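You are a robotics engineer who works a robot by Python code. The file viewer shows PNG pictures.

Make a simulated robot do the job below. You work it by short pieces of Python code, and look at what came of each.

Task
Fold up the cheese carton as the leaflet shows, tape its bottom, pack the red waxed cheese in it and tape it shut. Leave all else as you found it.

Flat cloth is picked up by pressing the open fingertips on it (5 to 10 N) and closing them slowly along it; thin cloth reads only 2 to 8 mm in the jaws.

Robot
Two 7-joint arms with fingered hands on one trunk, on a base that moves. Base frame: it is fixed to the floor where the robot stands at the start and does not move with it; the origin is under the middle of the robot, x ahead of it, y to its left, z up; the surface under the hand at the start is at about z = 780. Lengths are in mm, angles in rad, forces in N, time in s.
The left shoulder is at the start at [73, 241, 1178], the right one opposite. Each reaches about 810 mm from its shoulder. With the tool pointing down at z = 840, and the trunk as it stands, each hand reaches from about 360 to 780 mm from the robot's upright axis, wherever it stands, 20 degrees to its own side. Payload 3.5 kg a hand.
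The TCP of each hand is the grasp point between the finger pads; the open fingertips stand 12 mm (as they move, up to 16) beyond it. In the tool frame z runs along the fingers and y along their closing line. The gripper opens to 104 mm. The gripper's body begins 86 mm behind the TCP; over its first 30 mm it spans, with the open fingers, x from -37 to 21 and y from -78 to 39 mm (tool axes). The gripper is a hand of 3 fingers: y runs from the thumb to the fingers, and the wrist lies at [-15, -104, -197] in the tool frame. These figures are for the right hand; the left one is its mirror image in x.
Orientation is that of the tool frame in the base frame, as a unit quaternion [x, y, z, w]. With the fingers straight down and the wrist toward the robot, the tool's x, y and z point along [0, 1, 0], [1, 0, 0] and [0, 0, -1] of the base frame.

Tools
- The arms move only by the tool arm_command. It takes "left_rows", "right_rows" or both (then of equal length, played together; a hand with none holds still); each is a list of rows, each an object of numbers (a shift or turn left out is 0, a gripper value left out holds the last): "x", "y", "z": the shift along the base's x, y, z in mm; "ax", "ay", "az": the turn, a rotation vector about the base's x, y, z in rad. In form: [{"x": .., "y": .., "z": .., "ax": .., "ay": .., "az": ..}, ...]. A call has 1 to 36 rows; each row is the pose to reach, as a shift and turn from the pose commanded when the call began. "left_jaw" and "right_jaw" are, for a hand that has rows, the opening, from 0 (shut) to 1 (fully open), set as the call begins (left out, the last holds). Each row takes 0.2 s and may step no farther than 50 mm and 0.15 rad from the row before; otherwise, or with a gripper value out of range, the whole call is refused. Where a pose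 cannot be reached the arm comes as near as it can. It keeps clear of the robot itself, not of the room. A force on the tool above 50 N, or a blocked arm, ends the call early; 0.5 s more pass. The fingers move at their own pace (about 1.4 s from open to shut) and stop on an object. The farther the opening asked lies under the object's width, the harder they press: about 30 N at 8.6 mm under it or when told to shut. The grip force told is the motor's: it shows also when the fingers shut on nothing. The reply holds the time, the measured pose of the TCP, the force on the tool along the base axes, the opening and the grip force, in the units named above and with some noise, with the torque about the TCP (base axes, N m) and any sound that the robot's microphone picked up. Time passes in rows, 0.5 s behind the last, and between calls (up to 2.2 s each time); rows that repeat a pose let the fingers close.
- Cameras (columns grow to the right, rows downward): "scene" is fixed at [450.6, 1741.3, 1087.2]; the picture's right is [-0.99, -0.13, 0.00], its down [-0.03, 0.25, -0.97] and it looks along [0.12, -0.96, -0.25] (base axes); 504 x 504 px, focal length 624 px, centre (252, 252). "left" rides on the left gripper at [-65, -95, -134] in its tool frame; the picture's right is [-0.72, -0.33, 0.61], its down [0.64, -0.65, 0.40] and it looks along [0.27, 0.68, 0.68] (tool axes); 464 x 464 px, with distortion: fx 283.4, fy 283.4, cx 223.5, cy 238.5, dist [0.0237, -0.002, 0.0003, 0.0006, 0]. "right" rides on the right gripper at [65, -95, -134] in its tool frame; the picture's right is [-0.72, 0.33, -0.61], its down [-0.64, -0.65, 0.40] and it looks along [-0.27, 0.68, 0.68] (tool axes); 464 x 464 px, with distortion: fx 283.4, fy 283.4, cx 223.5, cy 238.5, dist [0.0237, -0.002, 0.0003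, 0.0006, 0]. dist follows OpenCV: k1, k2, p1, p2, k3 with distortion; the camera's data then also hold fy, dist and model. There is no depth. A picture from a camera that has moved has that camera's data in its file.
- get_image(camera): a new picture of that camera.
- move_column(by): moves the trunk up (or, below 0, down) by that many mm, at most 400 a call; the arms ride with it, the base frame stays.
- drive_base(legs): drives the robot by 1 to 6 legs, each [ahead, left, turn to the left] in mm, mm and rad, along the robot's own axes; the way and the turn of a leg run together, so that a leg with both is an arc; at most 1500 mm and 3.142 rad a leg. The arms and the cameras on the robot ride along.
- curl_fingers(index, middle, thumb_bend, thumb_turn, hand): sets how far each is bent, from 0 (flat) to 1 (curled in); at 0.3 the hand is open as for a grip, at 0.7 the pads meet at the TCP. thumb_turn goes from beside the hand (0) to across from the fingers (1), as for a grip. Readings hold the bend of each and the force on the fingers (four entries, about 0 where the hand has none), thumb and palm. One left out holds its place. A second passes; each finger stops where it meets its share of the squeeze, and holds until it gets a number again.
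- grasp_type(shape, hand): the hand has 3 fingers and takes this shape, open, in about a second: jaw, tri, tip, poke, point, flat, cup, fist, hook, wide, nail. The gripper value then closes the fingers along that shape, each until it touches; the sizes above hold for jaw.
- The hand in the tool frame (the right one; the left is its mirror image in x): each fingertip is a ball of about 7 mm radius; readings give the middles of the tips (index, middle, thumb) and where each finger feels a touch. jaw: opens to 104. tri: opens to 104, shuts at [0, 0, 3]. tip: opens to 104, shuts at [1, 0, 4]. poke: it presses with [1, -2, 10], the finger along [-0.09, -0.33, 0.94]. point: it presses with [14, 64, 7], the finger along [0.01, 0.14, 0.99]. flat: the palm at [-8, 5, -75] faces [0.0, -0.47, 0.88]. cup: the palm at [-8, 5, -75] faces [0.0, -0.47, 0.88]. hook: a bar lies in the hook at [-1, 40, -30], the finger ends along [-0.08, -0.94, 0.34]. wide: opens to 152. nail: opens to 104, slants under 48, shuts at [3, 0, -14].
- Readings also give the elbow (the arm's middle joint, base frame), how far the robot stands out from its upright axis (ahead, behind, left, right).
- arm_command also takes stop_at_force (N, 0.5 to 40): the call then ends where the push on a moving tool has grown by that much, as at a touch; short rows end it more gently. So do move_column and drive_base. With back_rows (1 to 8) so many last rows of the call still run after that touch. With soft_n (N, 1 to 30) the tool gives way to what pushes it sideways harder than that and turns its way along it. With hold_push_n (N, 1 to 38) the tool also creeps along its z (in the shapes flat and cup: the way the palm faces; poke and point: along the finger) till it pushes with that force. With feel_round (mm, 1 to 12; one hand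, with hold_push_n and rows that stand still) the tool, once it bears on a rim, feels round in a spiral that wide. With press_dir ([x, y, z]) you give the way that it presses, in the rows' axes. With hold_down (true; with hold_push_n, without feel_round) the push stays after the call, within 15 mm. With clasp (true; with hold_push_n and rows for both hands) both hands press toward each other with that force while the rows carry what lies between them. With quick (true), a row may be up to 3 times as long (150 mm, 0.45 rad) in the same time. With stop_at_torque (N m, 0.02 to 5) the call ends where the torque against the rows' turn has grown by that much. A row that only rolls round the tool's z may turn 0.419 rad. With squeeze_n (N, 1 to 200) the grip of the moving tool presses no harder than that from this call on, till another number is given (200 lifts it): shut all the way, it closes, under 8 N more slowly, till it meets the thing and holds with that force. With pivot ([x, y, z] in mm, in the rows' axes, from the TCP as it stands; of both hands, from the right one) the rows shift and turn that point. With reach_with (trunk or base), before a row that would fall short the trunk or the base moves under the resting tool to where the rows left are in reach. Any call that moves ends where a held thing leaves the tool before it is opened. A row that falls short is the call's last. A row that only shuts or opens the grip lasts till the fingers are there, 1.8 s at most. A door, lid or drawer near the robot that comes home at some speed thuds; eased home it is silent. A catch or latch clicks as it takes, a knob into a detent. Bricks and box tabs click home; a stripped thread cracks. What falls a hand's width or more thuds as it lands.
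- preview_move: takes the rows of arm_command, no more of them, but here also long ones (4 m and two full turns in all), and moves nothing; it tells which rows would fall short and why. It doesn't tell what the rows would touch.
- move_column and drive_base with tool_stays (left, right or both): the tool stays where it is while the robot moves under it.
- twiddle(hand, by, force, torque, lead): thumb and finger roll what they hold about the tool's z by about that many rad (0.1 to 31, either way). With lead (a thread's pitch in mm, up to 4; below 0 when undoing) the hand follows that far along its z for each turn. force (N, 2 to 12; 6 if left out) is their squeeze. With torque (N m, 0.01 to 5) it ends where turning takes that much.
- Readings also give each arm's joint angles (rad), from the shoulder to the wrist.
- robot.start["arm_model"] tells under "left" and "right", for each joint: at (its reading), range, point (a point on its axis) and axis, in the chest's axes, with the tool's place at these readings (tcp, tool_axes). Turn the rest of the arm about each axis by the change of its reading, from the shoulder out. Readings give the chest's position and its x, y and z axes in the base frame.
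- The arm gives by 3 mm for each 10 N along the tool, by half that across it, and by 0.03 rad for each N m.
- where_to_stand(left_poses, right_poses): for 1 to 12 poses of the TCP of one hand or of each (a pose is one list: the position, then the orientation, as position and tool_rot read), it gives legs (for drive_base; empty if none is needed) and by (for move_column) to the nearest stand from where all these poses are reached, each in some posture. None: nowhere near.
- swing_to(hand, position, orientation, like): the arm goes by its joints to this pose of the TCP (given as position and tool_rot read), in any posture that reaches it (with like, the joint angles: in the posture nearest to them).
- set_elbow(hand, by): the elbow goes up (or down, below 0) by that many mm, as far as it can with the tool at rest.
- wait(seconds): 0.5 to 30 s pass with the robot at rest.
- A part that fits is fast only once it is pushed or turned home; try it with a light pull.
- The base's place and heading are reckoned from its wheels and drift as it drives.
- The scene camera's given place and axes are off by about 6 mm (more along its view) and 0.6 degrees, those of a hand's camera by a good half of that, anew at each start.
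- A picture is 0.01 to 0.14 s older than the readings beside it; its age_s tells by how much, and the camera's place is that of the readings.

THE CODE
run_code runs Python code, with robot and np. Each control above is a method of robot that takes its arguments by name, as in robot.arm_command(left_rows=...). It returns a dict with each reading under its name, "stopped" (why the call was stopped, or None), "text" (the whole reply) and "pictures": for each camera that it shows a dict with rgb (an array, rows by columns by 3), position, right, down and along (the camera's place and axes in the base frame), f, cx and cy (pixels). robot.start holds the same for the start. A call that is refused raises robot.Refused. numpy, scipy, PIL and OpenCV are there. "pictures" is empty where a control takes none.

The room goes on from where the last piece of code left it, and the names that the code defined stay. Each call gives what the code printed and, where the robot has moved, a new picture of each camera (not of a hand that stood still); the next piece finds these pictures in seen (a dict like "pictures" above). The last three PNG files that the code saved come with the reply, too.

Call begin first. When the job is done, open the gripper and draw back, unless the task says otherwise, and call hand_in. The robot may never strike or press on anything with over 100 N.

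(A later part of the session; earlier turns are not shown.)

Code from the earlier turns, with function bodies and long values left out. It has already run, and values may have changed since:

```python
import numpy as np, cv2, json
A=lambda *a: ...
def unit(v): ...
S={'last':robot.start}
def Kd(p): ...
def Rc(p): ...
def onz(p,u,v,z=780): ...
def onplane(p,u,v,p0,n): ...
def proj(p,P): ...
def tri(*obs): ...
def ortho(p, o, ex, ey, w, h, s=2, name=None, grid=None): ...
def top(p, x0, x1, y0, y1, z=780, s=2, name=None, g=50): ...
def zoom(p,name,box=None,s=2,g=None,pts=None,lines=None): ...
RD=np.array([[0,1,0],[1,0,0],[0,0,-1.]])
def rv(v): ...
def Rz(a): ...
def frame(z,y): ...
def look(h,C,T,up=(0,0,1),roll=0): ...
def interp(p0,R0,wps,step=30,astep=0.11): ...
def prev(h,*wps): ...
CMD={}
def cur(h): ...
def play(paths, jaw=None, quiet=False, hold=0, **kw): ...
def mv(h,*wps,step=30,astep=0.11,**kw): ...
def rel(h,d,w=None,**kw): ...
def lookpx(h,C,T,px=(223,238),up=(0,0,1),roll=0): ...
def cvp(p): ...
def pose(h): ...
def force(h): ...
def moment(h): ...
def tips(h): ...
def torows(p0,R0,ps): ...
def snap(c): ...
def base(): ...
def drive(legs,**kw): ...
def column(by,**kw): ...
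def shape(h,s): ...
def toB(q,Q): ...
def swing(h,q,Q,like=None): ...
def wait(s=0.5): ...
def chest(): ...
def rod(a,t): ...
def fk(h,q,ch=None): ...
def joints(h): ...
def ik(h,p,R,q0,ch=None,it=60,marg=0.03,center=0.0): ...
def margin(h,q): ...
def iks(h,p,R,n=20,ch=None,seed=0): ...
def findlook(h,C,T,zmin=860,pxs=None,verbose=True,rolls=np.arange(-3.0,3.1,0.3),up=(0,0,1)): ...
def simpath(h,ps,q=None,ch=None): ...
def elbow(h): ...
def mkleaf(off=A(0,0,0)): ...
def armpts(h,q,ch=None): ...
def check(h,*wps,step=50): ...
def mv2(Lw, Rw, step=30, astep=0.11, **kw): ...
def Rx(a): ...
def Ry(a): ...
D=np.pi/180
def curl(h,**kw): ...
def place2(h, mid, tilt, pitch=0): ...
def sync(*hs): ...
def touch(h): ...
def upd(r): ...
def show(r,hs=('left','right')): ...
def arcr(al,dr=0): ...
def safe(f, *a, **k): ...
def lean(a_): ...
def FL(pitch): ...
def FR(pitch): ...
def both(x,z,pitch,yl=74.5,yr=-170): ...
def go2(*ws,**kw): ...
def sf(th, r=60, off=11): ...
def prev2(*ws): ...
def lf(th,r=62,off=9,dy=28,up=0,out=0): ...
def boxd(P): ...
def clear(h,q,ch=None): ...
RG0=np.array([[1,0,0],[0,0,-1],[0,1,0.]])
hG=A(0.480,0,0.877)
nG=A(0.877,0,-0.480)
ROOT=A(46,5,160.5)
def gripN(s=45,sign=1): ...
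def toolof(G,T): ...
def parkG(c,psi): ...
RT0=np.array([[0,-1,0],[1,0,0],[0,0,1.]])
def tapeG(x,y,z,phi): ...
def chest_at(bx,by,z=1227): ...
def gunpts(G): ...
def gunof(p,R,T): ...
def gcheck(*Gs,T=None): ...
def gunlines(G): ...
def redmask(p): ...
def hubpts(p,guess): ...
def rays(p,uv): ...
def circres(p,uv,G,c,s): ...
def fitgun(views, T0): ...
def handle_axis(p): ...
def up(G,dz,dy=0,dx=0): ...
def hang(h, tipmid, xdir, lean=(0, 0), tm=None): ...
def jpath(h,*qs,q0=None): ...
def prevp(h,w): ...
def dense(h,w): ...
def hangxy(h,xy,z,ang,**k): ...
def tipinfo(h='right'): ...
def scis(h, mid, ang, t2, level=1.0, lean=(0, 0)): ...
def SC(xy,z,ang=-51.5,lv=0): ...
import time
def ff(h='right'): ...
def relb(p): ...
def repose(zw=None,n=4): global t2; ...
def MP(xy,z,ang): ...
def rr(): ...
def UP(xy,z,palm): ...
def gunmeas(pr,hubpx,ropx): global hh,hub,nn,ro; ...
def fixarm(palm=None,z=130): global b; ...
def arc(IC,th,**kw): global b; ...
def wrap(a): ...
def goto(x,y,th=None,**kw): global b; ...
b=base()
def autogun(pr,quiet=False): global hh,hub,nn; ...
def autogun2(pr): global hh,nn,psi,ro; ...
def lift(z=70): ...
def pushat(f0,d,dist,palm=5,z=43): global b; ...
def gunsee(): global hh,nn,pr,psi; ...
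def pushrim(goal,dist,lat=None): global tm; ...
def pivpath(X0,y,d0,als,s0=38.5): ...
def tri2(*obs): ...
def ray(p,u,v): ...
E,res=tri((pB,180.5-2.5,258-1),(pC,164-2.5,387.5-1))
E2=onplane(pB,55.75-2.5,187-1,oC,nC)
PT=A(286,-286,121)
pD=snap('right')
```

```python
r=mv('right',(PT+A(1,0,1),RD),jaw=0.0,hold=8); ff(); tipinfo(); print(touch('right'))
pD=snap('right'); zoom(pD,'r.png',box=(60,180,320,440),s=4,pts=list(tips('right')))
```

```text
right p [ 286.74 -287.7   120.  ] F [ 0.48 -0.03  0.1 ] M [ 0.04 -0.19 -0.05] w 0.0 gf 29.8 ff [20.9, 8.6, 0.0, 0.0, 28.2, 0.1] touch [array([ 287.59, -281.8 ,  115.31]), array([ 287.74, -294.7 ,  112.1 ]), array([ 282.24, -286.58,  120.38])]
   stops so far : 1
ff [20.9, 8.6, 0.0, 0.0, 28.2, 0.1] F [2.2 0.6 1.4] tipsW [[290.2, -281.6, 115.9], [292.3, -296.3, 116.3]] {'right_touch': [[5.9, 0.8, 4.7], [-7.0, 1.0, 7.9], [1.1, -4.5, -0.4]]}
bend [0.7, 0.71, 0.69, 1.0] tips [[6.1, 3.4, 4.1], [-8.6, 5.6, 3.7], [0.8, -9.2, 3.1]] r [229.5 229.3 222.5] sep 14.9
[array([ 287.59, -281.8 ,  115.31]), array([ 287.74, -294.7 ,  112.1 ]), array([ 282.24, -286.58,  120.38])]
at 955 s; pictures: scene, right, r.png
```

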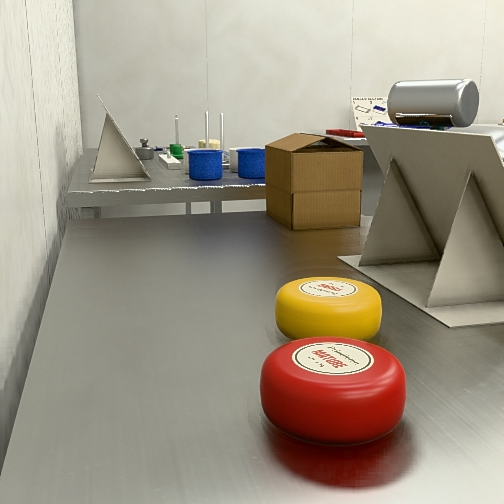

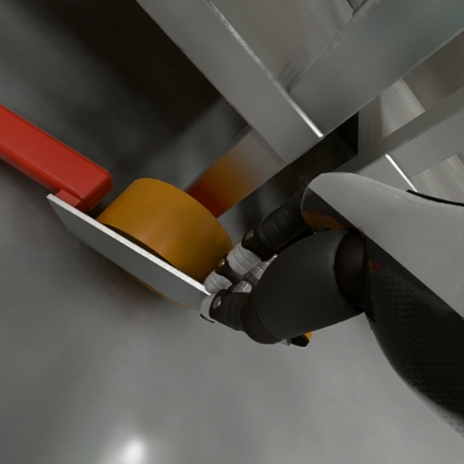

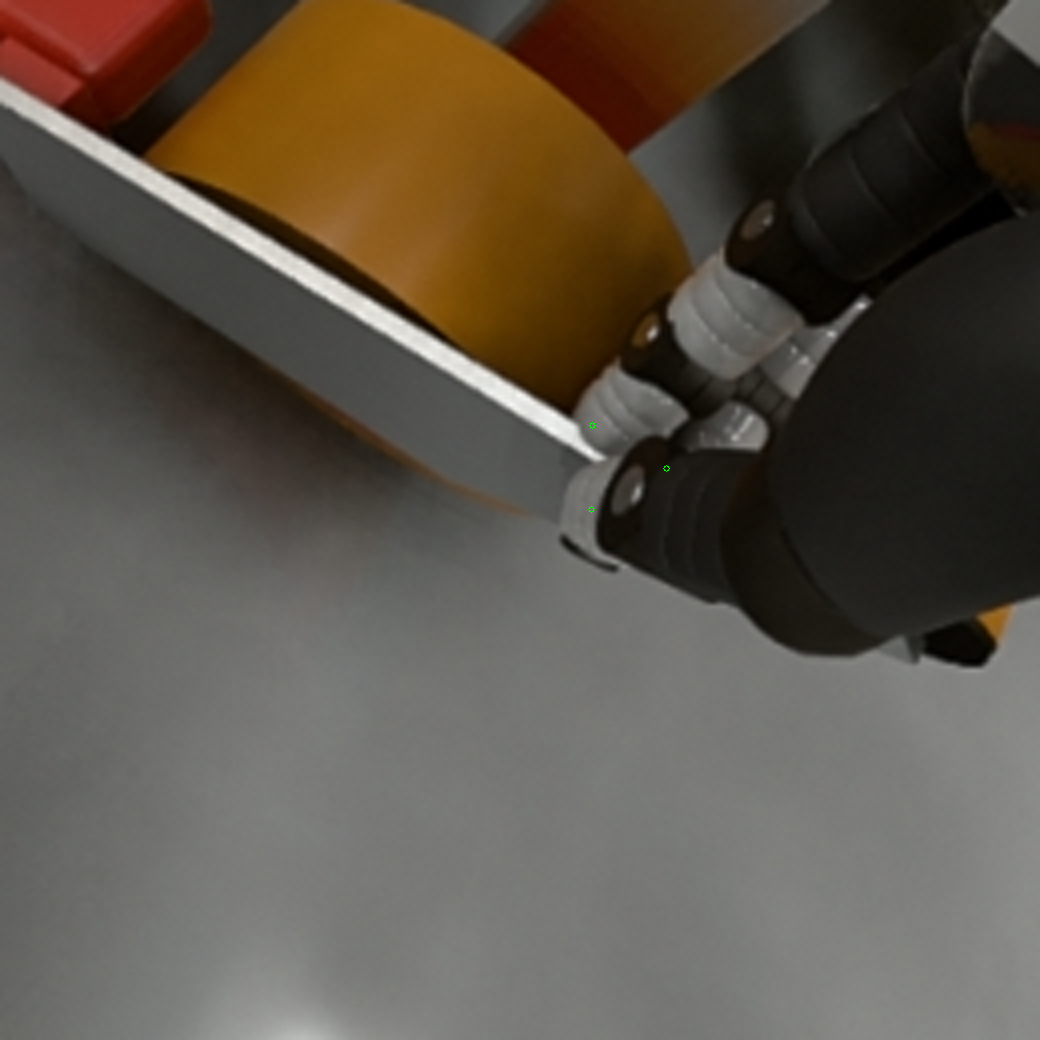

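```python
r=mv('right',(PT+A(-6,0,12),RD),(PT+A(-20,-3,28),RD),step=4,hold=4); ff(); tipinfo(); print(np.round(joints('right'),2))
pD=snap('right'); zoom(pD,'r.png',s=2,pts=list(tips('right')))
```

```text
right p [ 265.16 -289.91  147.7 ] F [ 0.32  0.06 -3.74] M [-0.09  0.01 -0.04] w 0.0 gf 30.4 ff [21.2, 7.8, 0.0, 0.0, 28.4, 0.1] touch [array([ 267.47, -283.54,  143.36]), array([ 265.01, -298.82,  144.55]), array([ 262.55, -289.01,  144.91])]
   stops so far : 1
ff [21.2, 7.8, 0.0, 0.0, 28.4, 0.1] F [-0.  -0.1 -3.9] tipsW [[272.0, -283.9, 142.2], [270.3, -299.9, 144.9]] {'right_touch': [[6.4, 2.3, 4.3], [-8.9, -0.1, 3.2], [0.9, -2.6, 2.8]]}
bend [0.69, 0.71, 0.7, 1.0] tips [[6.1, 6.8, 5.4], [-10.0, 5.2, 2.8], [1.0, -6.5, 1.7]] r [232.2 228.3 222.4] sep 16.4
[ 0.19  0.32 -0.62  0.85 -1.85 -0.34  2.48]
at 959 s; pictures: scene, right, r.png
```

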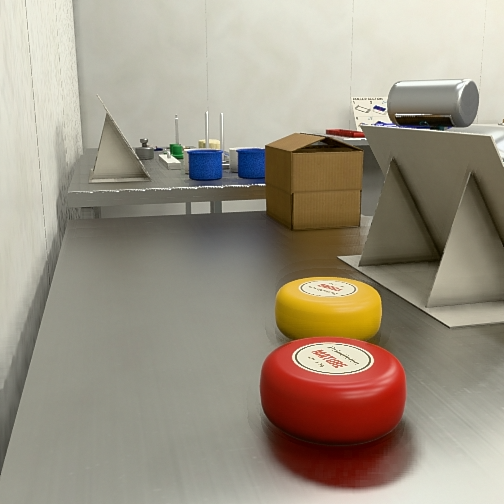

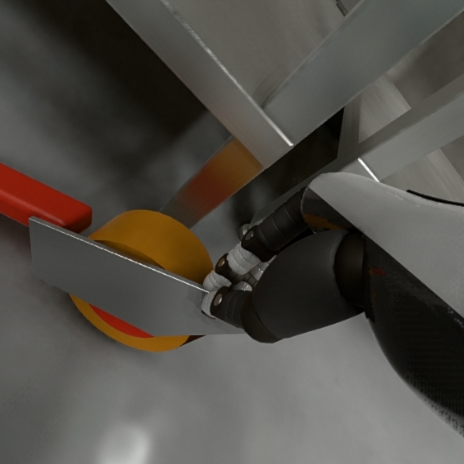

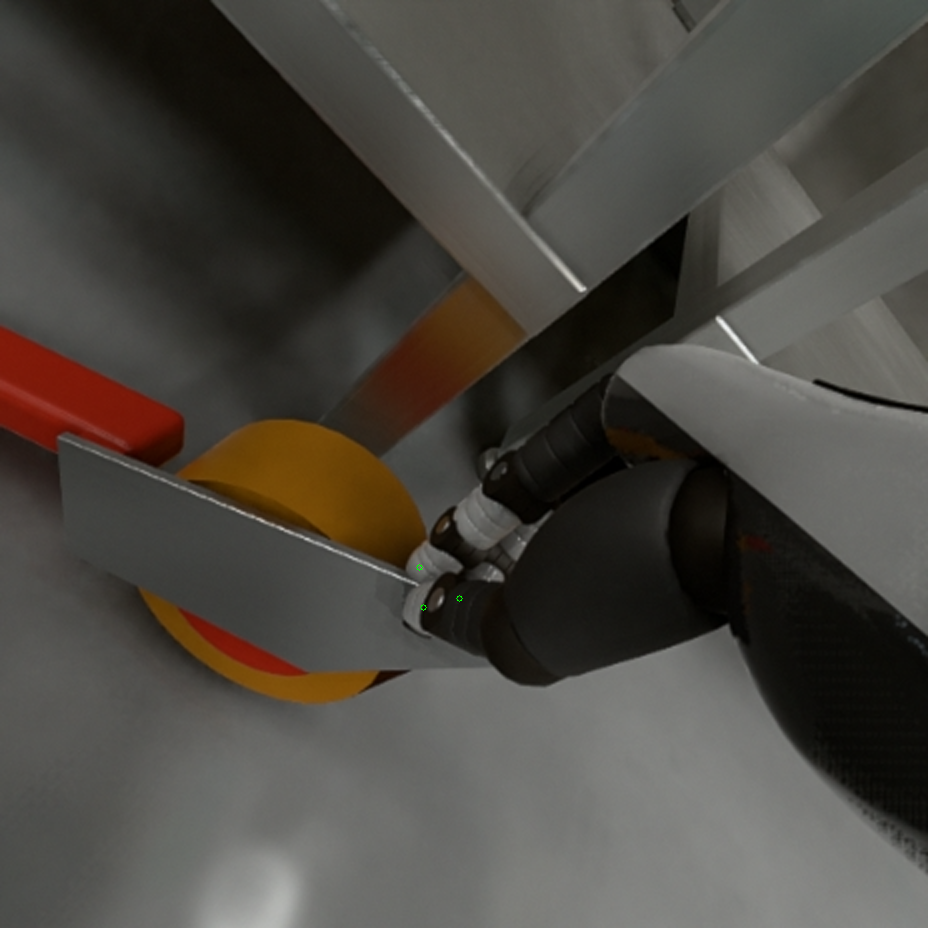

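```python
p,R=cur('right')
r=mv('right',(p+A(0,-5,50),R),step=8,quiet=True)
goto(b[0]-260,b[1]+0); ff()
p,R=cur('right')
r=mv('right',(p+A(30,10,130),Rx(-15*D)@R),step=10,hold=4); ff(); tipinfo(); print(np.round(joints('right'),2))
pD=snap('right'); zoom(pD,'r.png',s=2,pts=list(tips('right')))
```

```text
left p [-164.04  494.87  192.8 ] F [0.29 1.28 0.5 ] M [ 0.02 -0.02 -0.02] w 61.9 gf 0.1 ff [0.0, 0.0, 0.0, 0.0, 0.1, 0.1]  
right p [   9.09 -293.91  196.6 ] F [ 0.37 -0.15 -4.2 ] M [-0.16  0.04 -0.01] w 0.0 gf 29.9 ff [21.8, 8.6, 0.1, 0.0, 29.6, 0.1] touch [array([   9.88, -287.72,  192.68]), array([  10.85, -303.92,  193.71]), array([   5.78, -294.01,  193.92])]
   stops so far : 1
base [-296.78  -18.38   -0.01]
ff [21.8, 8.6, 0.1, 0.0, 29.6, 0.1] F [ 0.4 -0.1 -4.2] tipsW [[13.5, -287.4, 191.8], [15.2, -304.1, 192.4]] {'right_touch': [[6.2, 0.8, 3.9], [-10.0, 1.8, 2.9], [-0.1, -3.3, 2.7]]}
right p [  38.28 -284.58  324.8 ] F [-0.21 -0.19 -4.07] M [-0.1   0.04  0.03] w 0.0 gf 29.8 ff [20.9, 8.6, 0.0, 0.0, 28.6, 0.1] touch [array([  38.15, -279.79,  319.96]), array([  40.67, -294.67,  325.06]), array([  35.16, -285.42,  321.73])]
   stops so far : 1
ff [20.9, 8.6, 0.0, 0.0, 28.6, 0.1] F [ 0.6 -0.2 -4.4] tipsW [[42.4, -280.1, 319.5], [44.5, -295.5, 323.4]] {'right_touch': [[5.9, -0.1, 3.4], [-9.8, 2.4, 2.4], [0.0, -3.1, 3.2]]}
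bend [0.7, 0.7, 0.7, 1.0] tips [[5.7, 4.2, 3.9], [-10.2, 6.2, 4.2], [-0.2, -7.5, 3.4]] r [229.6 230.  223.4] sep 16.0
[-0.14  0.54 -0.54  1.93 -0.71 -0.91  1.04]
at 966 s; pictures: scene, right, left, r.png
```

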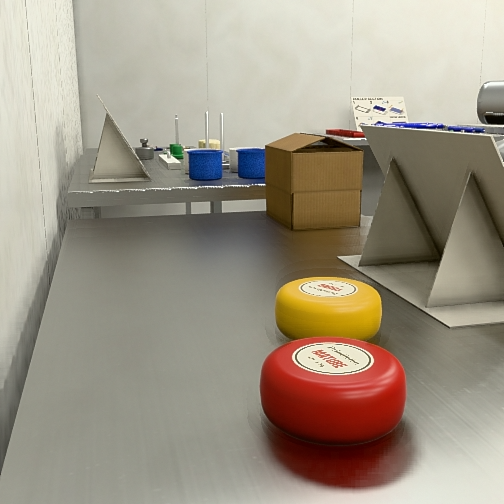

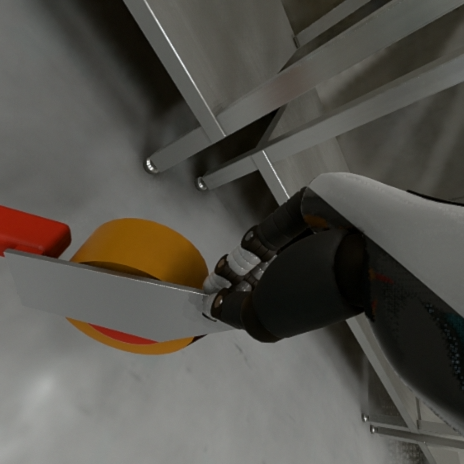

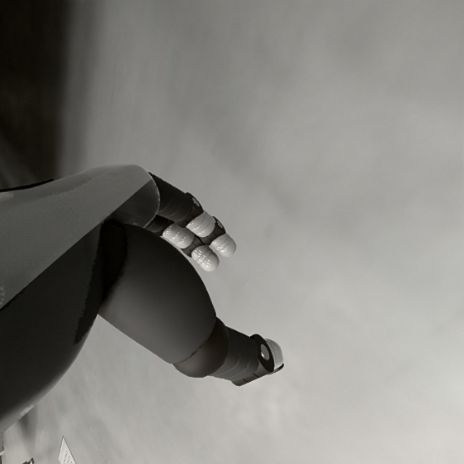

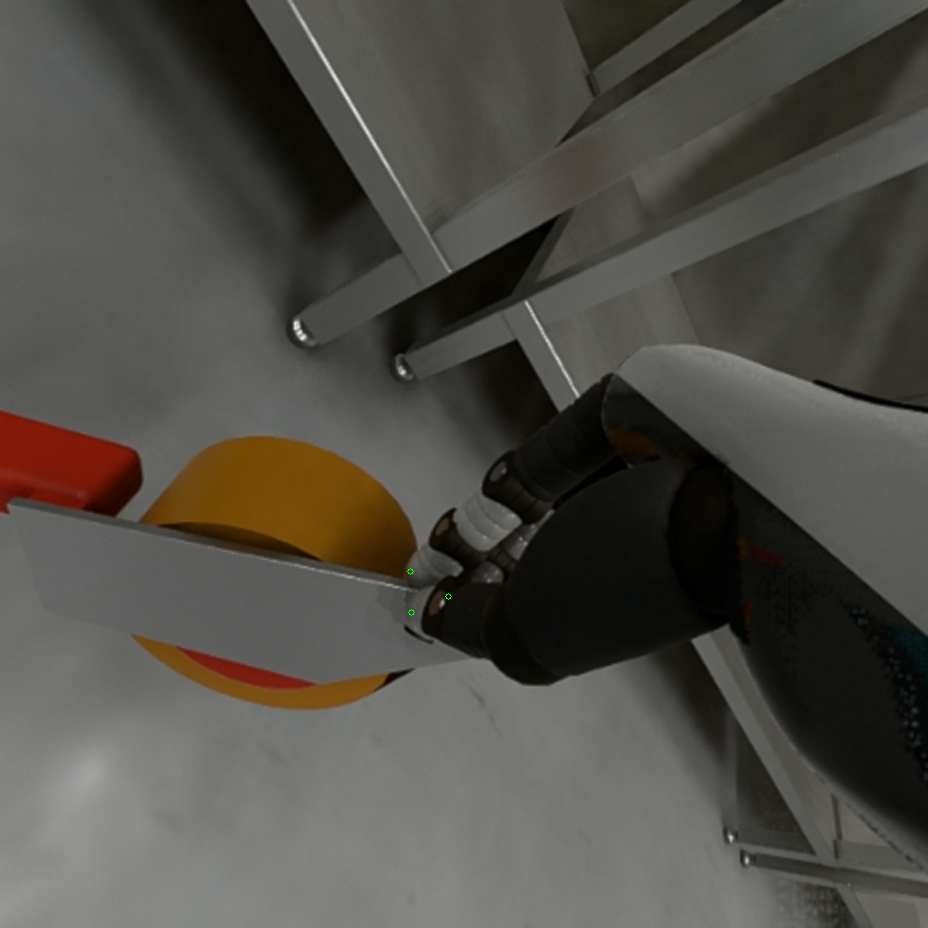

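```python
print(RG0,RT0,hG,nG,ROOT)
shape('left','hook'); 
HK={}
for j in (1.0,0.75,0.5,0.25,0.0):
    rel('left',[0,0,0],jaw=j,hold=9,quiet=True); L=S['last']; HK[j]=A(L['left_fingertips']); print(j,L['left_fingertips'],L['left_bend'],L['left_gripper_width'],L['left_gripper_force'],L['left_finger forces'])
    if j in (1.0,0.25): zoom(snap('left'),f'l{int(j*100)}.png',s=2)
ff()
```

```text
[[ 1.  0.  0.]
 [ 0.  0. -1.]
 [ 0.  1.  0.]] [[ 0. -1.  0.]
 [ 1.  0.  0.]
 [ 0.  0.  1.]] [0.48 0.   0.88] [ 0.88  0.   -0.48] [ 46.    5.  160.5]
left p [-164.77  494.94  193.9 ] F [-0.56  0.22  0.4 ] M [ 0.01 -0.02 -0.01] w 40.1 gf 0.0 ff [0.0, 0.0, 0.0, 0.0, 0.1, 0.0]  
   stops so far : 1
[[-9.3, 35.4, -14.8], [10.9, 40.5, -7.0], [-47.0, 49.4, -43.5]]
1.0 [[-7.8, 32.8, -17.1], [10.8, 36.7, -10.5], [-49.0, 48.1, -41.9]] [0.6, 0.53, 0.76, 0.13] 39.9 0.2 [0.0, 0.1, 0.1, 0.1, 0.0, 0.0]
0.75 [[-7.5, 20.0, -23.5], [10.7, 21.6, -19.3], [-48.7, 49.2, -41.2]] [0.74, 0.71, 0.74, 0.13] 29.8 0.1 [0.1, 0.1, 0.0, 0.0, 0.1, 0.1]
0.5 [[-7.1, 10.5, -33.3], [10.0, 12.0, -28.8], [-49.8, 47.7, -42.5]] [0.81, 0.79, 0.77, 0.14] 19.8 0.1 [0.0, 0.1, 0.0, 0.1, 0.1, 0.0]
0.25 [[-7.0, 5.4, -44.4], [10.0, 6.4, -39.8], [-47.9, 48.2, -41.6]] [0.88, 0.86, 0.77, 0.13] 9.8 0.1 [0.0, 0.0, 0.1, 0.0, 0.0, 0.0]
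0.0 [[-7.1, -0.2, -65.2], [10.3, -2.5, -67.3], [-39.3, 53.0, -44.3]] [1.0, 1.0, 0.82, 0.13] 0.0 29.7 [0.0, 0.0, 0.1, 0.0, 0.0, 0.0]
ff [22.0, 6.8, 0.0, 0.0, 28.2, 0.1] F [ 0.8  0.  -4.4] tipsW [[42.4, -280.1, 319.4], [44.3, -296.1, 323.3]] {'right_touch': [[5.4, -0.4, 2.9], [-11.4, 1.5, 3.9], [-0.6, -4.4, 3.0]]}
at 981 s; pictures: scene, left, l100.png, l25.png
```

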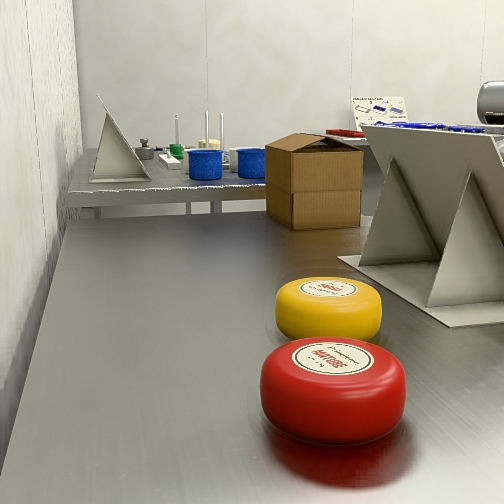

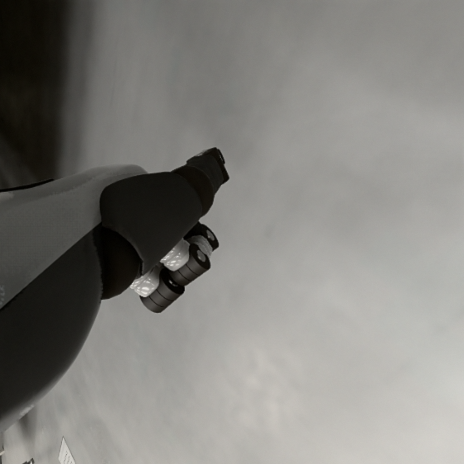

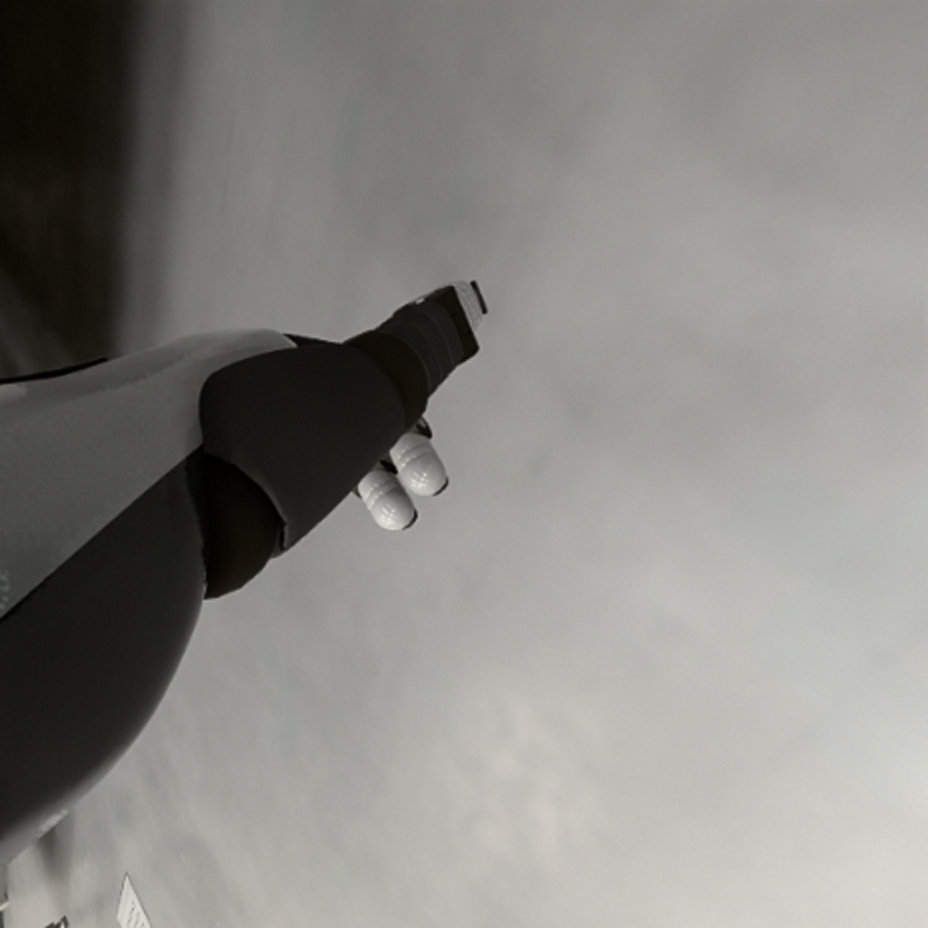

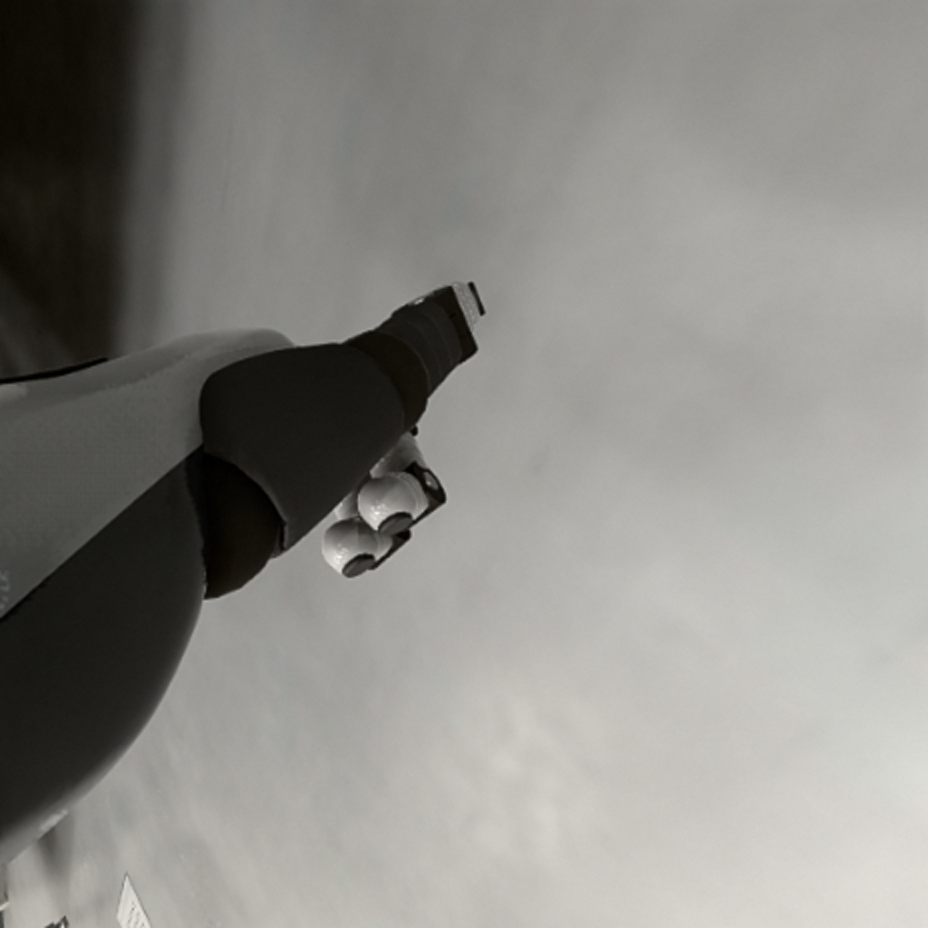

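```python
rel('left',[0,0,0],jaw=1.0,hold=6,quiet=True)
safe(column,321); ff(); b=base(); print(chest()[0],np.round(joints('right'),2),np.round(joints('left'),2))
def B(x,y,z):
    b=base(); c,s=np.cos(b[2]),np.sin(b[2]); return A(b[0]+c*x-s*y,b[1]+s*x+c*y,z)
RR=cur('right')[1]
wR=[(B(430,-250,800),RR),(B(500,-130,1000),RR)]
prevp('right',wR)
def handL(beta,yaw=0):
    a=Rz(yaw)@A(1,0,0); n=Rz(yaw)@A(0,np.sin(beta),np.cos(beta)); return frame(0.47*a+0.88*n,0.88*a-0.47*n)
for beta in (30,50,70):
    sols=iks('left',B(500,40,850),handL(beta*D),n=25)
    print(beta,[np.round(s[0] if isinstance(s,tuple) else s,2).tolist() for s in sols[:6]])
```

```text
left p [-165.26  493.95  514.3 ] F [0.22 0.56 0.5 ] M [0.01 0.02 0.01] w 40.0 gf 0.1 ff [0.1, 0.0, 0.0, 0.0, 0.0, 0.1]  
right p [  39.11 -286.3   647.5 ] F [-0.52  0.31 -4.1 ] M [-0.08  0.07  0.01] w 0.0 gf 29.8 ff [21.9, 7.2, 0.1, 0.0, 28.3, 0.0] touch [array([  39.41, -281.6 ,  642.69]), array([  40.99, -297.04,  646.9 ]), array([  35.4 , -287.73,  644.9 ])]
   stops so far : 1
chest [-231.2, -112.6, 1224.8] [-320.0, 434.0]
ff [21.9, 7.2, 0.1, 0.0, 28.3, 0.0] F [-0.5  0.3 -4.1] tipsW [[41.9, -281.7, 642.4], [45.2, -297.9, 646.1]] {'right_touch': [[5.8, 0.3, 3.4], [-10.2, 1.9, 3.4], [-0.7, -3.7, 2.9]]}
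[-256.31  -20.86 1224.8 ] [-0.26  0.22 -0.26  1.74 -0.43 -0.81  0.48] [-0.29  0.45 -0.03  0.96  0.03 -0.34 -0.04]
   every row is in reach
30 []
50 []
70 [[0.57, -0.36, -1.21, 0.54, -1.4, -1.54, 0.21], [0.54, -0.37, -1.11, 0.54, 1.63, 1.51, -2.94]]
at 988 s; pictures: scene, right, left
```

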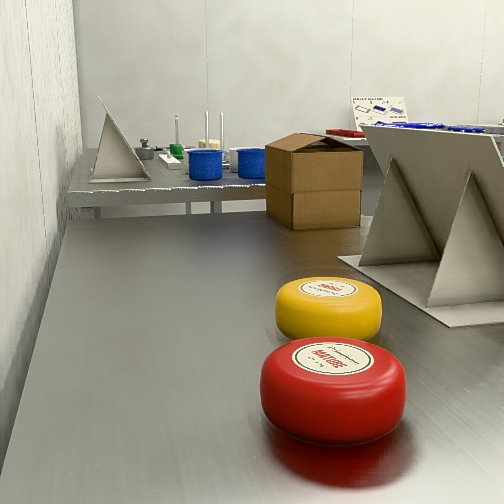

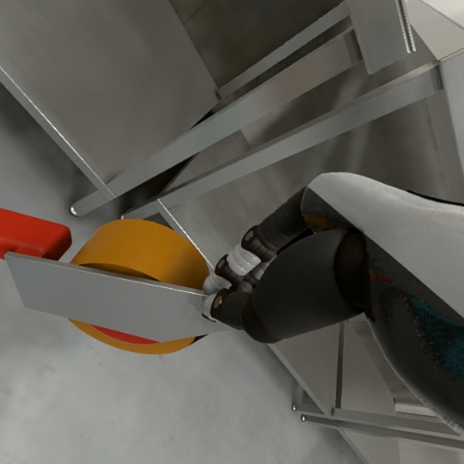

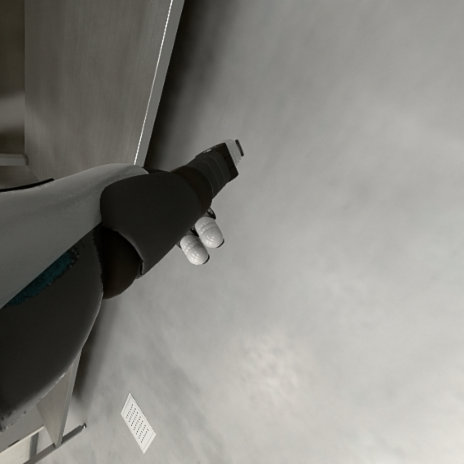

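```python
def follow(h,wps,q=None,ch=None,start=None):
    ps=interp(*(start or cur(h)),wps,80,0.3); o=simpath(h,ps,q,ch); return o[-1][0],max(x[1] for x in o),min(margin(h,x[0]) for x in o),o[-1][3]
res=[]
for yaw in (0,-20,-40):
  for (x,y,z) in [(450,0,1050),(450,0,1130),(480,60,1100),(430,80,1100),(500,-30,1100)]:
    P=B(x,y,z); Rr=Rz(yaw*D)@Ry(-10*D)@RR; G=P+Rz(yaw*D)@A(8,94,-156); Rl=handL(51*D,yaw*D); tl=G-Rl@A(0,13.9,-55.6)
    qr,er,mr,_=follow('right',[(B(430,-250,800),RR),(P,Rr)])
    ql,el,ea,pts=ik('left',tl,Rl,A(0.3,0.0,-0.5,1.3,-1.0,-0.8,-1.0),center=0.3)
    print(yaw,(x,y,z),'R',np.round(qr,2),round(er),round(mr,2),'L',np.round(ql,2),round(el),round(margin('left',ql),2))
```

```text
0 (450, 0, 1050) R [ 0.61 -0.37 -0.76  1.97 -0.73 -1.98  0.26] 11 0.03 L [ 0.25  0.09 -0.95  1.44 -1.72 -1.32 -0.43] 0 0.49
0 (450, 0, 1130) R [ 0.74 -0.37 -0.7   2.   -0.68 -1.98  0.2 ] 46 0.03 L [ 0.23  0.11 -0.91  1.75 -1.64 -1.25 -0.72] 0 0.51
0 (480, 60, 1100) R [ 0.96 -0.37 -0.81  1.65 -0.42 -1.98  0.52] 31 0.03 L [ 0.23  0.21 -0.79  1.69 -1.61 -1.15 -0.56] 0 0.61
0 (430, 80, 1100) R [ 0.79 -0.37 -0.91  1.83 -0.55 -1.98  0.51] 51 0.03 L [ 0.06  0.28 -0.76  1.85 -1.68 -1.14 -0.57] 0 0.66
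0 (500, -30, 1100) R [ 0.82 -0.37 -0.57  1.87 -0.62 -1.98  0.16] 13 0.03 L [ 0.42  0.02 -0.97  1.41 -1.59 -1.31 -0.56] 0 0.42
-20 (450, 0, 1050) R [ 0.6  -0.37 -0.77  1.85 -0.9  -1.98  0.51] 38 0.03 L [ 0.31  0.25 -0.98  1.5  -1.69 -1.01 -0.26] 0 0.66
-20 (450, 0, 1130) R [ 0.71 -0.37 -0.73  1.91 -0.88 -1.98  0.4 ] 70 0.03 L [ 0.26  0.26 -0.86  1.81 -1.52 -0.88 -0.59] 0 0.66
-20 (480, 60, 1100) R [ 1.   -0.37 -0.82  1.47 -0.48 -1.98  0.79] 67 0.03 L [ 0.27  0.36 -0.76  1.7  -1.59 -0.8  -0.36] 0 0.76
-20 (430, 80, 1100) R [ 0.72 -0.37 -0.91  1.77 -0.74 -1.98  0.69] 83 0.03 L [ 0.1   0.43 -0.72  1.87 -1.64 -0.81 -0.36] 0 0.64
-20 (500, -30, 1100) R [ 0.83 -0.37 -0.6   1.72 -0.79 -1.98  0.42] 38 0.03 L [ 0.46  0.17 -0.97  1.48 -1.54 -0.95 -0.41] 0 0.57
-40 (450, 0, 1050) R [ 0.57 -0.37 -0.73  1.76 -1.03 -1.98  0.73] 71 0.03 L [ 0.49  0.39 -1.12  1.45 -1.76 -0.79  0.07] 0 0.79
-40 (450, 0, 1130) R [ 0.68 -0.37 -0.7   1.83 -1.05 -1.98  0.58] 100 0.03 L [ 0.32  0.33 -0.77  1.76 -1.59 -0.47 -0.32] 0 0.73
-40 (480, 60, 1100) R [ 2.05 -0.37 -1.85  1.07  1.45 -1.98  1.94] 62 0.03 L [ 0.43  0.5  -0.87  1.61 -1.75 -0.56  0.08] 0 0.9
-40 (430, 80, 1100) R [ 0.64 -0.37 -0.87  1.74 -0.92 -1.98  0.85] 117 0.03 L [ 0.29  0.61 -0.84  1.79 -1.74 -0.6   0.04] 0 0.72
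-40 (500, -30, 1100) R [ 0.85 -0.37 -0.57  1.58 -0.91 -1.98  0.65] 70 0.03 L [ 0.58  0.28 -1.02  1.42 -1.64 -0.65 -0.07] 0 0.68
at 988 s; pictures: none, as the robot has not moved
```

```python
import itertools
res=[]; t0=time.time()
for yaw,roll,x,y,z in itertools.product((-15,0,15),(-15,0,15),(400,460,520),(-150,-90,-30),(950,1000,1050)):
    beta=(51-(roll+15)*0.6)*D
    P=B(x,y,z); Rr=Rz(yaw*D)@Ry(-15*D)@Rx(roll*D)@RD
    G=P+Rz(yaw*D)@A(8,180*np.cos(beta)-25*np.sin(beta),-180*np.sin(beta)-25*np.cos(beta)); Rl=handL(beta,yaw*D); tl=G-Rl@A(0,13.9,-55.6)
    qr,er,_,_=ik('right',P,Rr,A(0.4,0.1,-0.6,1.9,-0.6,-1.5,0.3),center=0.3,it=40)
    ql,el,_,_=ik('left',tl,Rl,A(0.3,0.1,-0.9,1.4,-1.6,-1.2,-0.4),center=0.3,it=40)
    if er<2 and el<2: res.append((min(margin('right',qr),margin('left',ql)),yaw,roll,x,y,z,np.round(qr,2),np.round(ql,2)))
res.sort(key=lambda r:-r[0]); print(time.time()-t0)
for r in res[:10]: print(r)
```

```text
12.721904277801514
(0.4538546423798926, 0, 15, 520, -30, 1000, array([ 0.68,  0.17, -0.68,  2.06,  0.07, -1.54,  0.84]), array([ 0.49,  0.1 , -1.06,  1.11, -1.67, -1.31, -0.47]))
(0.449975620532344, -15, 15, 520, -30, 950, array([ 0.53,  0.05, -0.72,  1.97, -0.3 , -1.53,  0.99]), array([ 0.65,  0.05, -1.29,  0.68, -1.69, -1.24, -0.01]))
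(0.4084307413032546, 15, 15, 520, -30, 1050, array([ 0.88,  0.33, -0.68,  2.06,  0.49, -1.47,  0.76]), array([ 0.4 ,  0.01, -0.93,  1.3 , -1.72, -1.45, -0.79]))
(0.3863299394018824, 0, 15, 520, -30, 950, array([ 0.55,  0.17, -0.67,  2.  , -0.01, -1.39,  0.82]), array([ 0.55, -0.02, -1.15,  0.73, -1.67, -1.4 , -0.23]))
(0.36252759169264426, 0, 0, 460, -30, 950, array([ 0.4 , -0.03, -0.74,  2.13, -0.42, -1.64,  0.59]), array([ 0.4 , -0.03, -1.11,  0.85, -1.72, -1.48, -0.17]))
(0.3571454217345591, 15, 15, 520, -30, 1000, array([ 0.71,  0.29, -0.63,  2.03,  0.39, -1.38,  0.65]), array([ 0.43, -0.04, -0.97,  1.04, -1.72, -1.52, -0.6 ]))
(0.353469163203334, -15, 15, 520, -90, 1000, array([ 0.55,  0.1 , -0.54,  2.14, -0.17, -1.65,  0.82]), array([ 0.66,  0.02, -1.25,  0.9 , -1.63, -1.19, -0.27]))
(0.349655851296633, -15, 15, 460, -30, 950, array([ 0.33, -0.01, -0.73,  2.16, -0.46, -1.59,  0.89]), array([ 0.48,  0.19, -1.23,  1.02, -1.75, -1.26, -0.19]))
(0.34045396463992583, 0, 15, 520, -90, 1050, array([ 0.77,  0.32, -0.55,  2.17,  0.29, -1.64,  0.83]), array([ 0.54,  0.  , -1.09,  1.19, -1.61, -1.33, -0.67]))
(0.3348834909798071, 0, 15, 520, -30, 1050, array([ 0.84,  0.19, -0.7 ,  2.09,  0.18, -1.67,  0.91]), array([ 0.46,  0.16, -1.  ,  1.36, -1.63, -1.24, -0.67]))
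at 988 s; pictures: none, as the robot has not moved
```

```python
safe(drive,[[-120,0,0]]); b=base()
RR2=Rz(b[2])@Ry(-15*D)@Rx(10*D)@RD
wR=[(B(430,-220,800),Rz(b[2])@Ry(-5*D)@Rx(-5*D)@RD),(B(520,-20,1010),RR2)]
check('right',*wR)
safe(mv,'right',*wR,step=18,astep=0.05,hold=3); ff(); print(np.round(joints('right'),2))
pD=snap('right'); zoom(pD,'r.png',s=2,pts=list(tips('right')))
```

```text
left p [-282.01  496.25  515.2 ] F [-0.13 -0.06  0.5 ] M [ 0.   -0.02  0.02] w 40.0 gf 0.1 ff [0.0, 0.0, 0.1, 0.0, 0.0, 0.0]  
right p [ -78.87 -285.24  647.2 ] F [-0.43  0.27 -4.  ] M [-0.06  0.06 -0.01] w 0.0 gf 30.0 ff [21.5, 6.6, 0.1, 0.1, 27.3, 0.1] touch [array([ -78.22, -280.61,  640.97]), array([ -77.59, -296.79,  647.  ]), array([ -83.3 , -285.26,  644.45])]
   stops so far : 1
base [-411.05  -19.63   -0.01]
right maxerr 0.0 0.0 margin 0.37 clear leaf/table [458 999 294] q [ 0.68  0.03 -0.65  2.01 -0.07 -1.63  0.72] elbow [-173.55 -253.09  980.63]
    every row is in reach
right p [ 107.97  -44.06 1007.5 ] F [ 0.19  0.12 -4.08] M [-0.21  0.06 -0.01] w 0.0 gf 30.0 ff [22.6, 6.6, 0.0, 0.0, 28.8, 0.1] touch [array([ 108.65,  -37.96, 1005.19]), array([ 111.52,  -54.36, 1004.32]), array([ 105.43,  -42.28, 1002.4 ])]
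   stops so far : 1
ff [22.6, 6.6, 0.0, 0.0, 28.8, 0.1] F [ 0.1  0.4 -5.5] tipsW [[112.8, -37.2, 1005.8], [115.4, -54.0, 1003.1]] {'right_touch': [[5.6, 0.0, 3.4], [-10.8, 2.7, 2.2], [1.0, -3.8, 4.5]]}
[ 0.85  0.21 -0.86  2.01  0.09 -1.63  0.99]
at 997 s; pictures: scene, right, left, r.png
```

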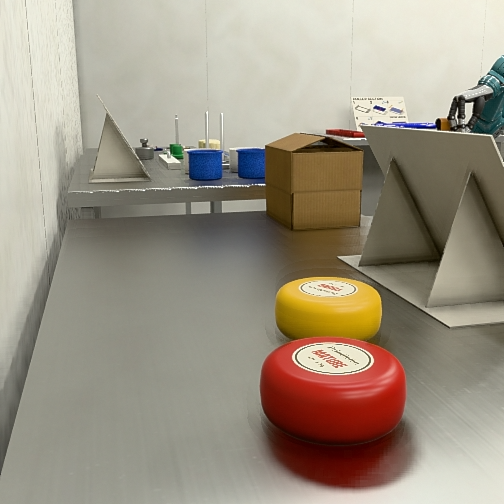

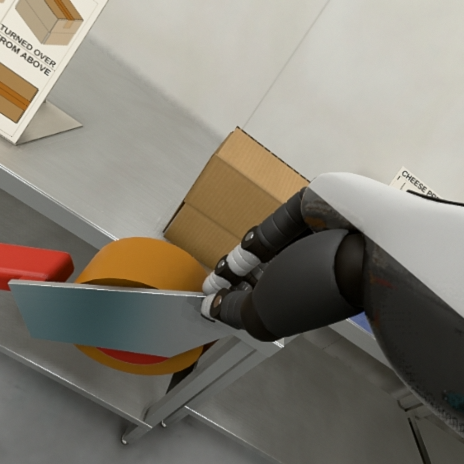

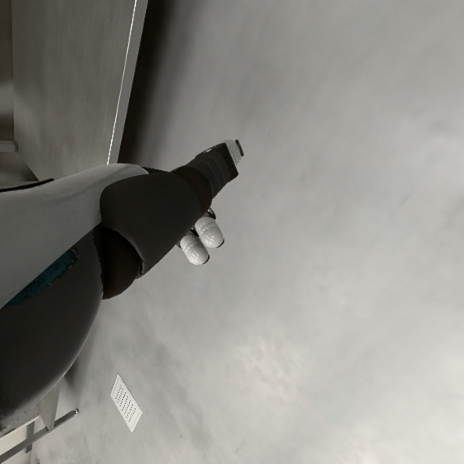

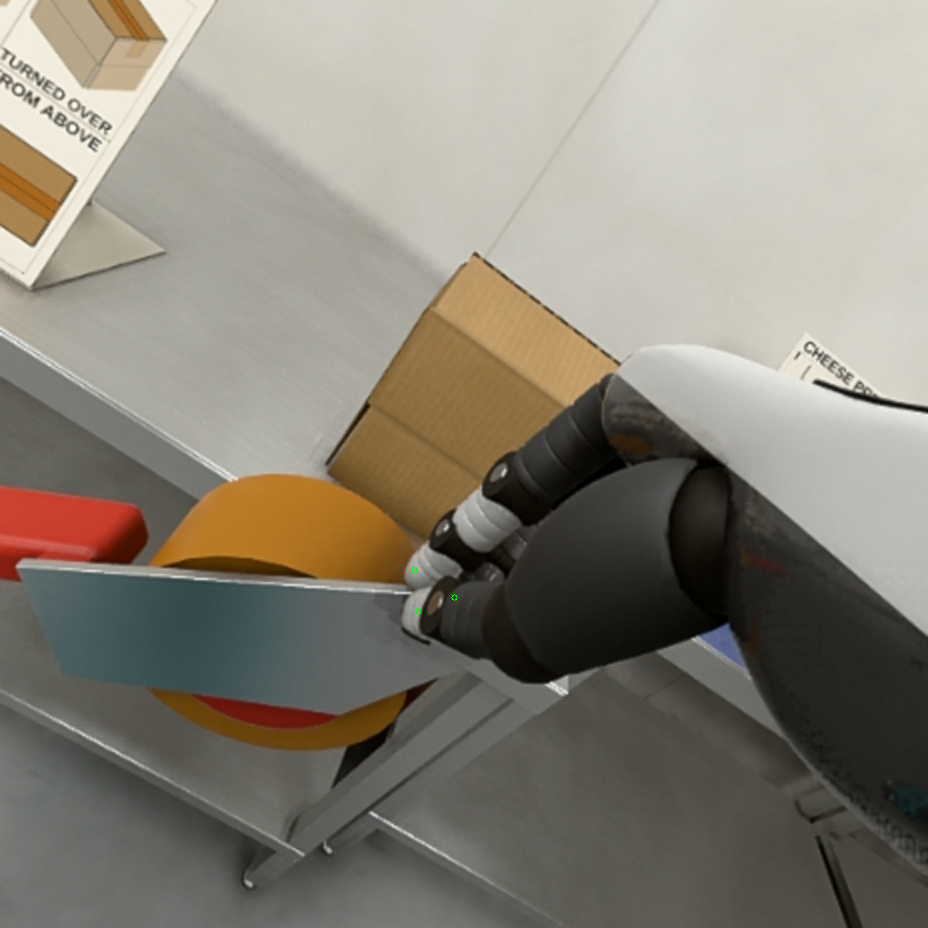

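```python
beta=30*D; Rl=handL(beta,b[2]); Gp=A(116,101,898); HOFF=A(0,13.9,-55.6)
v1=(Gp+A(-130,90,-30)-Rl@HOFF,Rl)
mid=(B(330,380,760),handL(90*D,0)@np.eye(3))
mid=(B(330,400,720),Ry(35*D)@handL(110*D,0))
check('left',mid,v1)
```

```text
left maxerr 0.0 0.0 margin 0.61 clear leaf/table [365 999 439] q [-0.    0.41 -0.81  1.59 -1.94 -1.24 -0.45] elbow [-364.29  322.1   937.9 ]
    every row is in reach
at 997 s; pictures: scene
```

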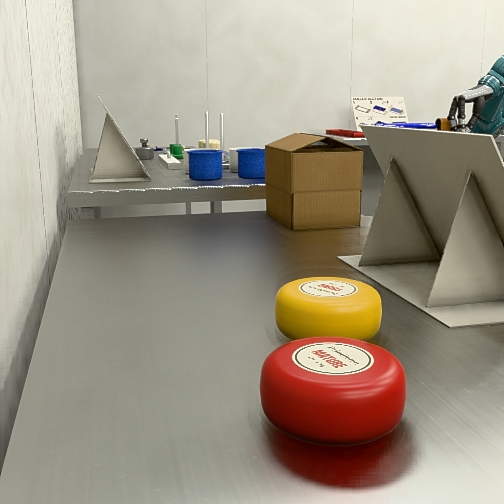

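```python
mv('left',mid,v1,step=35); print(np.round(joints('left'),2)); ff()
pl1=snap('left'); zoom(pl1,'l.png',s=2,pts=[Gp,pose('right')[0]])
```

```text
left p [  1.4  217.36 915.6 ] F [-0.35 -0.62 -0.1 ] M [ 0.02  0.   -0.04] w 40.0 gf 0.1 ff [0.0, 0.1, 0.0, 0.0, 0.1, 0.0]  
   stops so far : 1
[-0.11  0.29 -0.61  1.59 -2.12 -1.08 -0.37]
ff [22.7, 6.8, 0.0, 0.0, 28.8, 0.0] F [-0.1 -0.6 -3.4] tipsW [[112.8, -37.2, 1006.1], [115.4, -54.0, 1003.4]] {'right_touch': [[6.0, -0.3, 2.5], [-10.4, 2.2, 3.0], [1.1, -3.8, 4.1]]}
at 1002 s; pictures: scene, left, l.png
```

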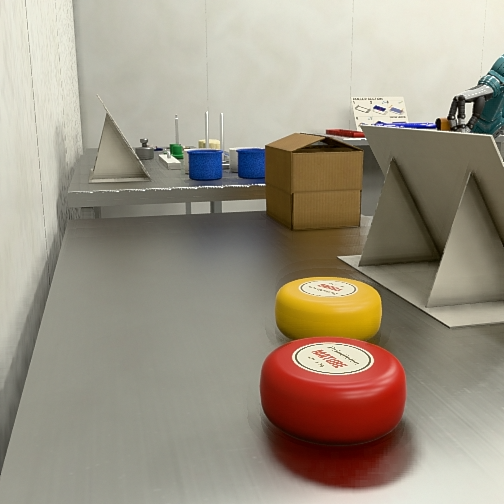

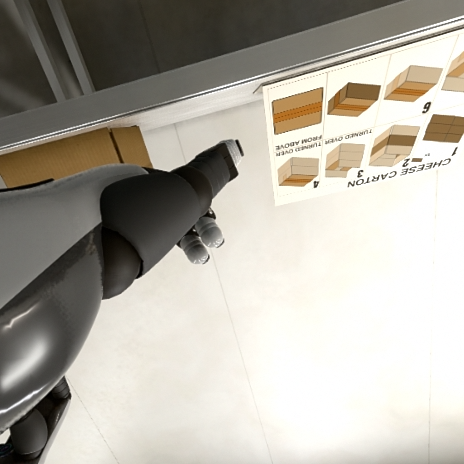

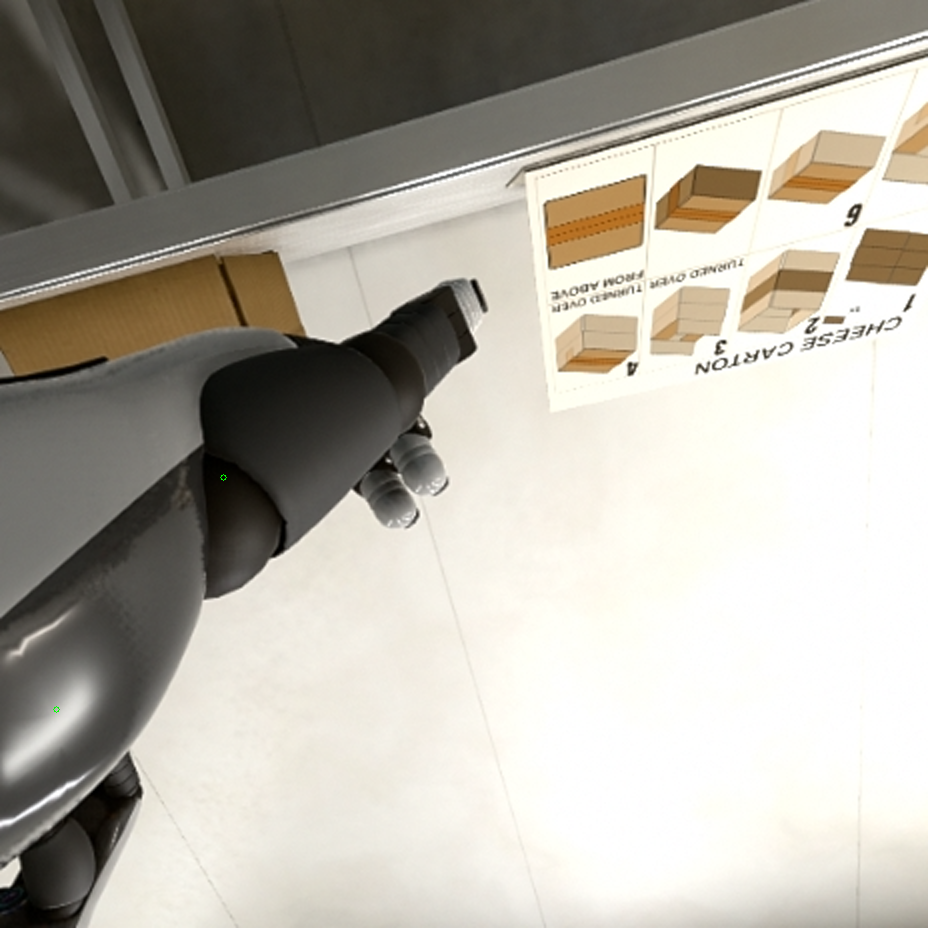

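```python
hW=A(0,np.cos(beta),-np.sin(beta)); nW=A(0,np.sin(beta),np.cos(beta))
Rv=Rz(-25*D)@Rl
v2=(Gp+A(-120,40,0)-nW*80-Rv@HOFF,Rv); v3=(Gp+A(-20,40,0)-nW*125-Rv@HOFF,Rv)
check('left',v2,v3)
mv('left',v2,step=25); pl1=snap('left'); zoom(pl1,'l1.png',s=2,pts=[Gp,pose('right')[0]])
```

```text
left maxerr 0.0 0.0 margin 0.51 clear leaf/table [324 999 308] q [ 0.55  0.11 -1.31  0.65 -1.93 -1.28  0.16] elbow [-218.09  223.89  951.38]
    every row is in reach
left p [ 19.7  118.44 875.6 ] F [0.61 0.19 0.  ] M [ 0.   -0.02 -0.05] w 40.0 gf 0.1 ff [0.1, 0.1, 0.0, 0.0, 0.0, 0.0]  
   stops so far : 1
at 1003 s; pictures: scene, left, l1.png
```

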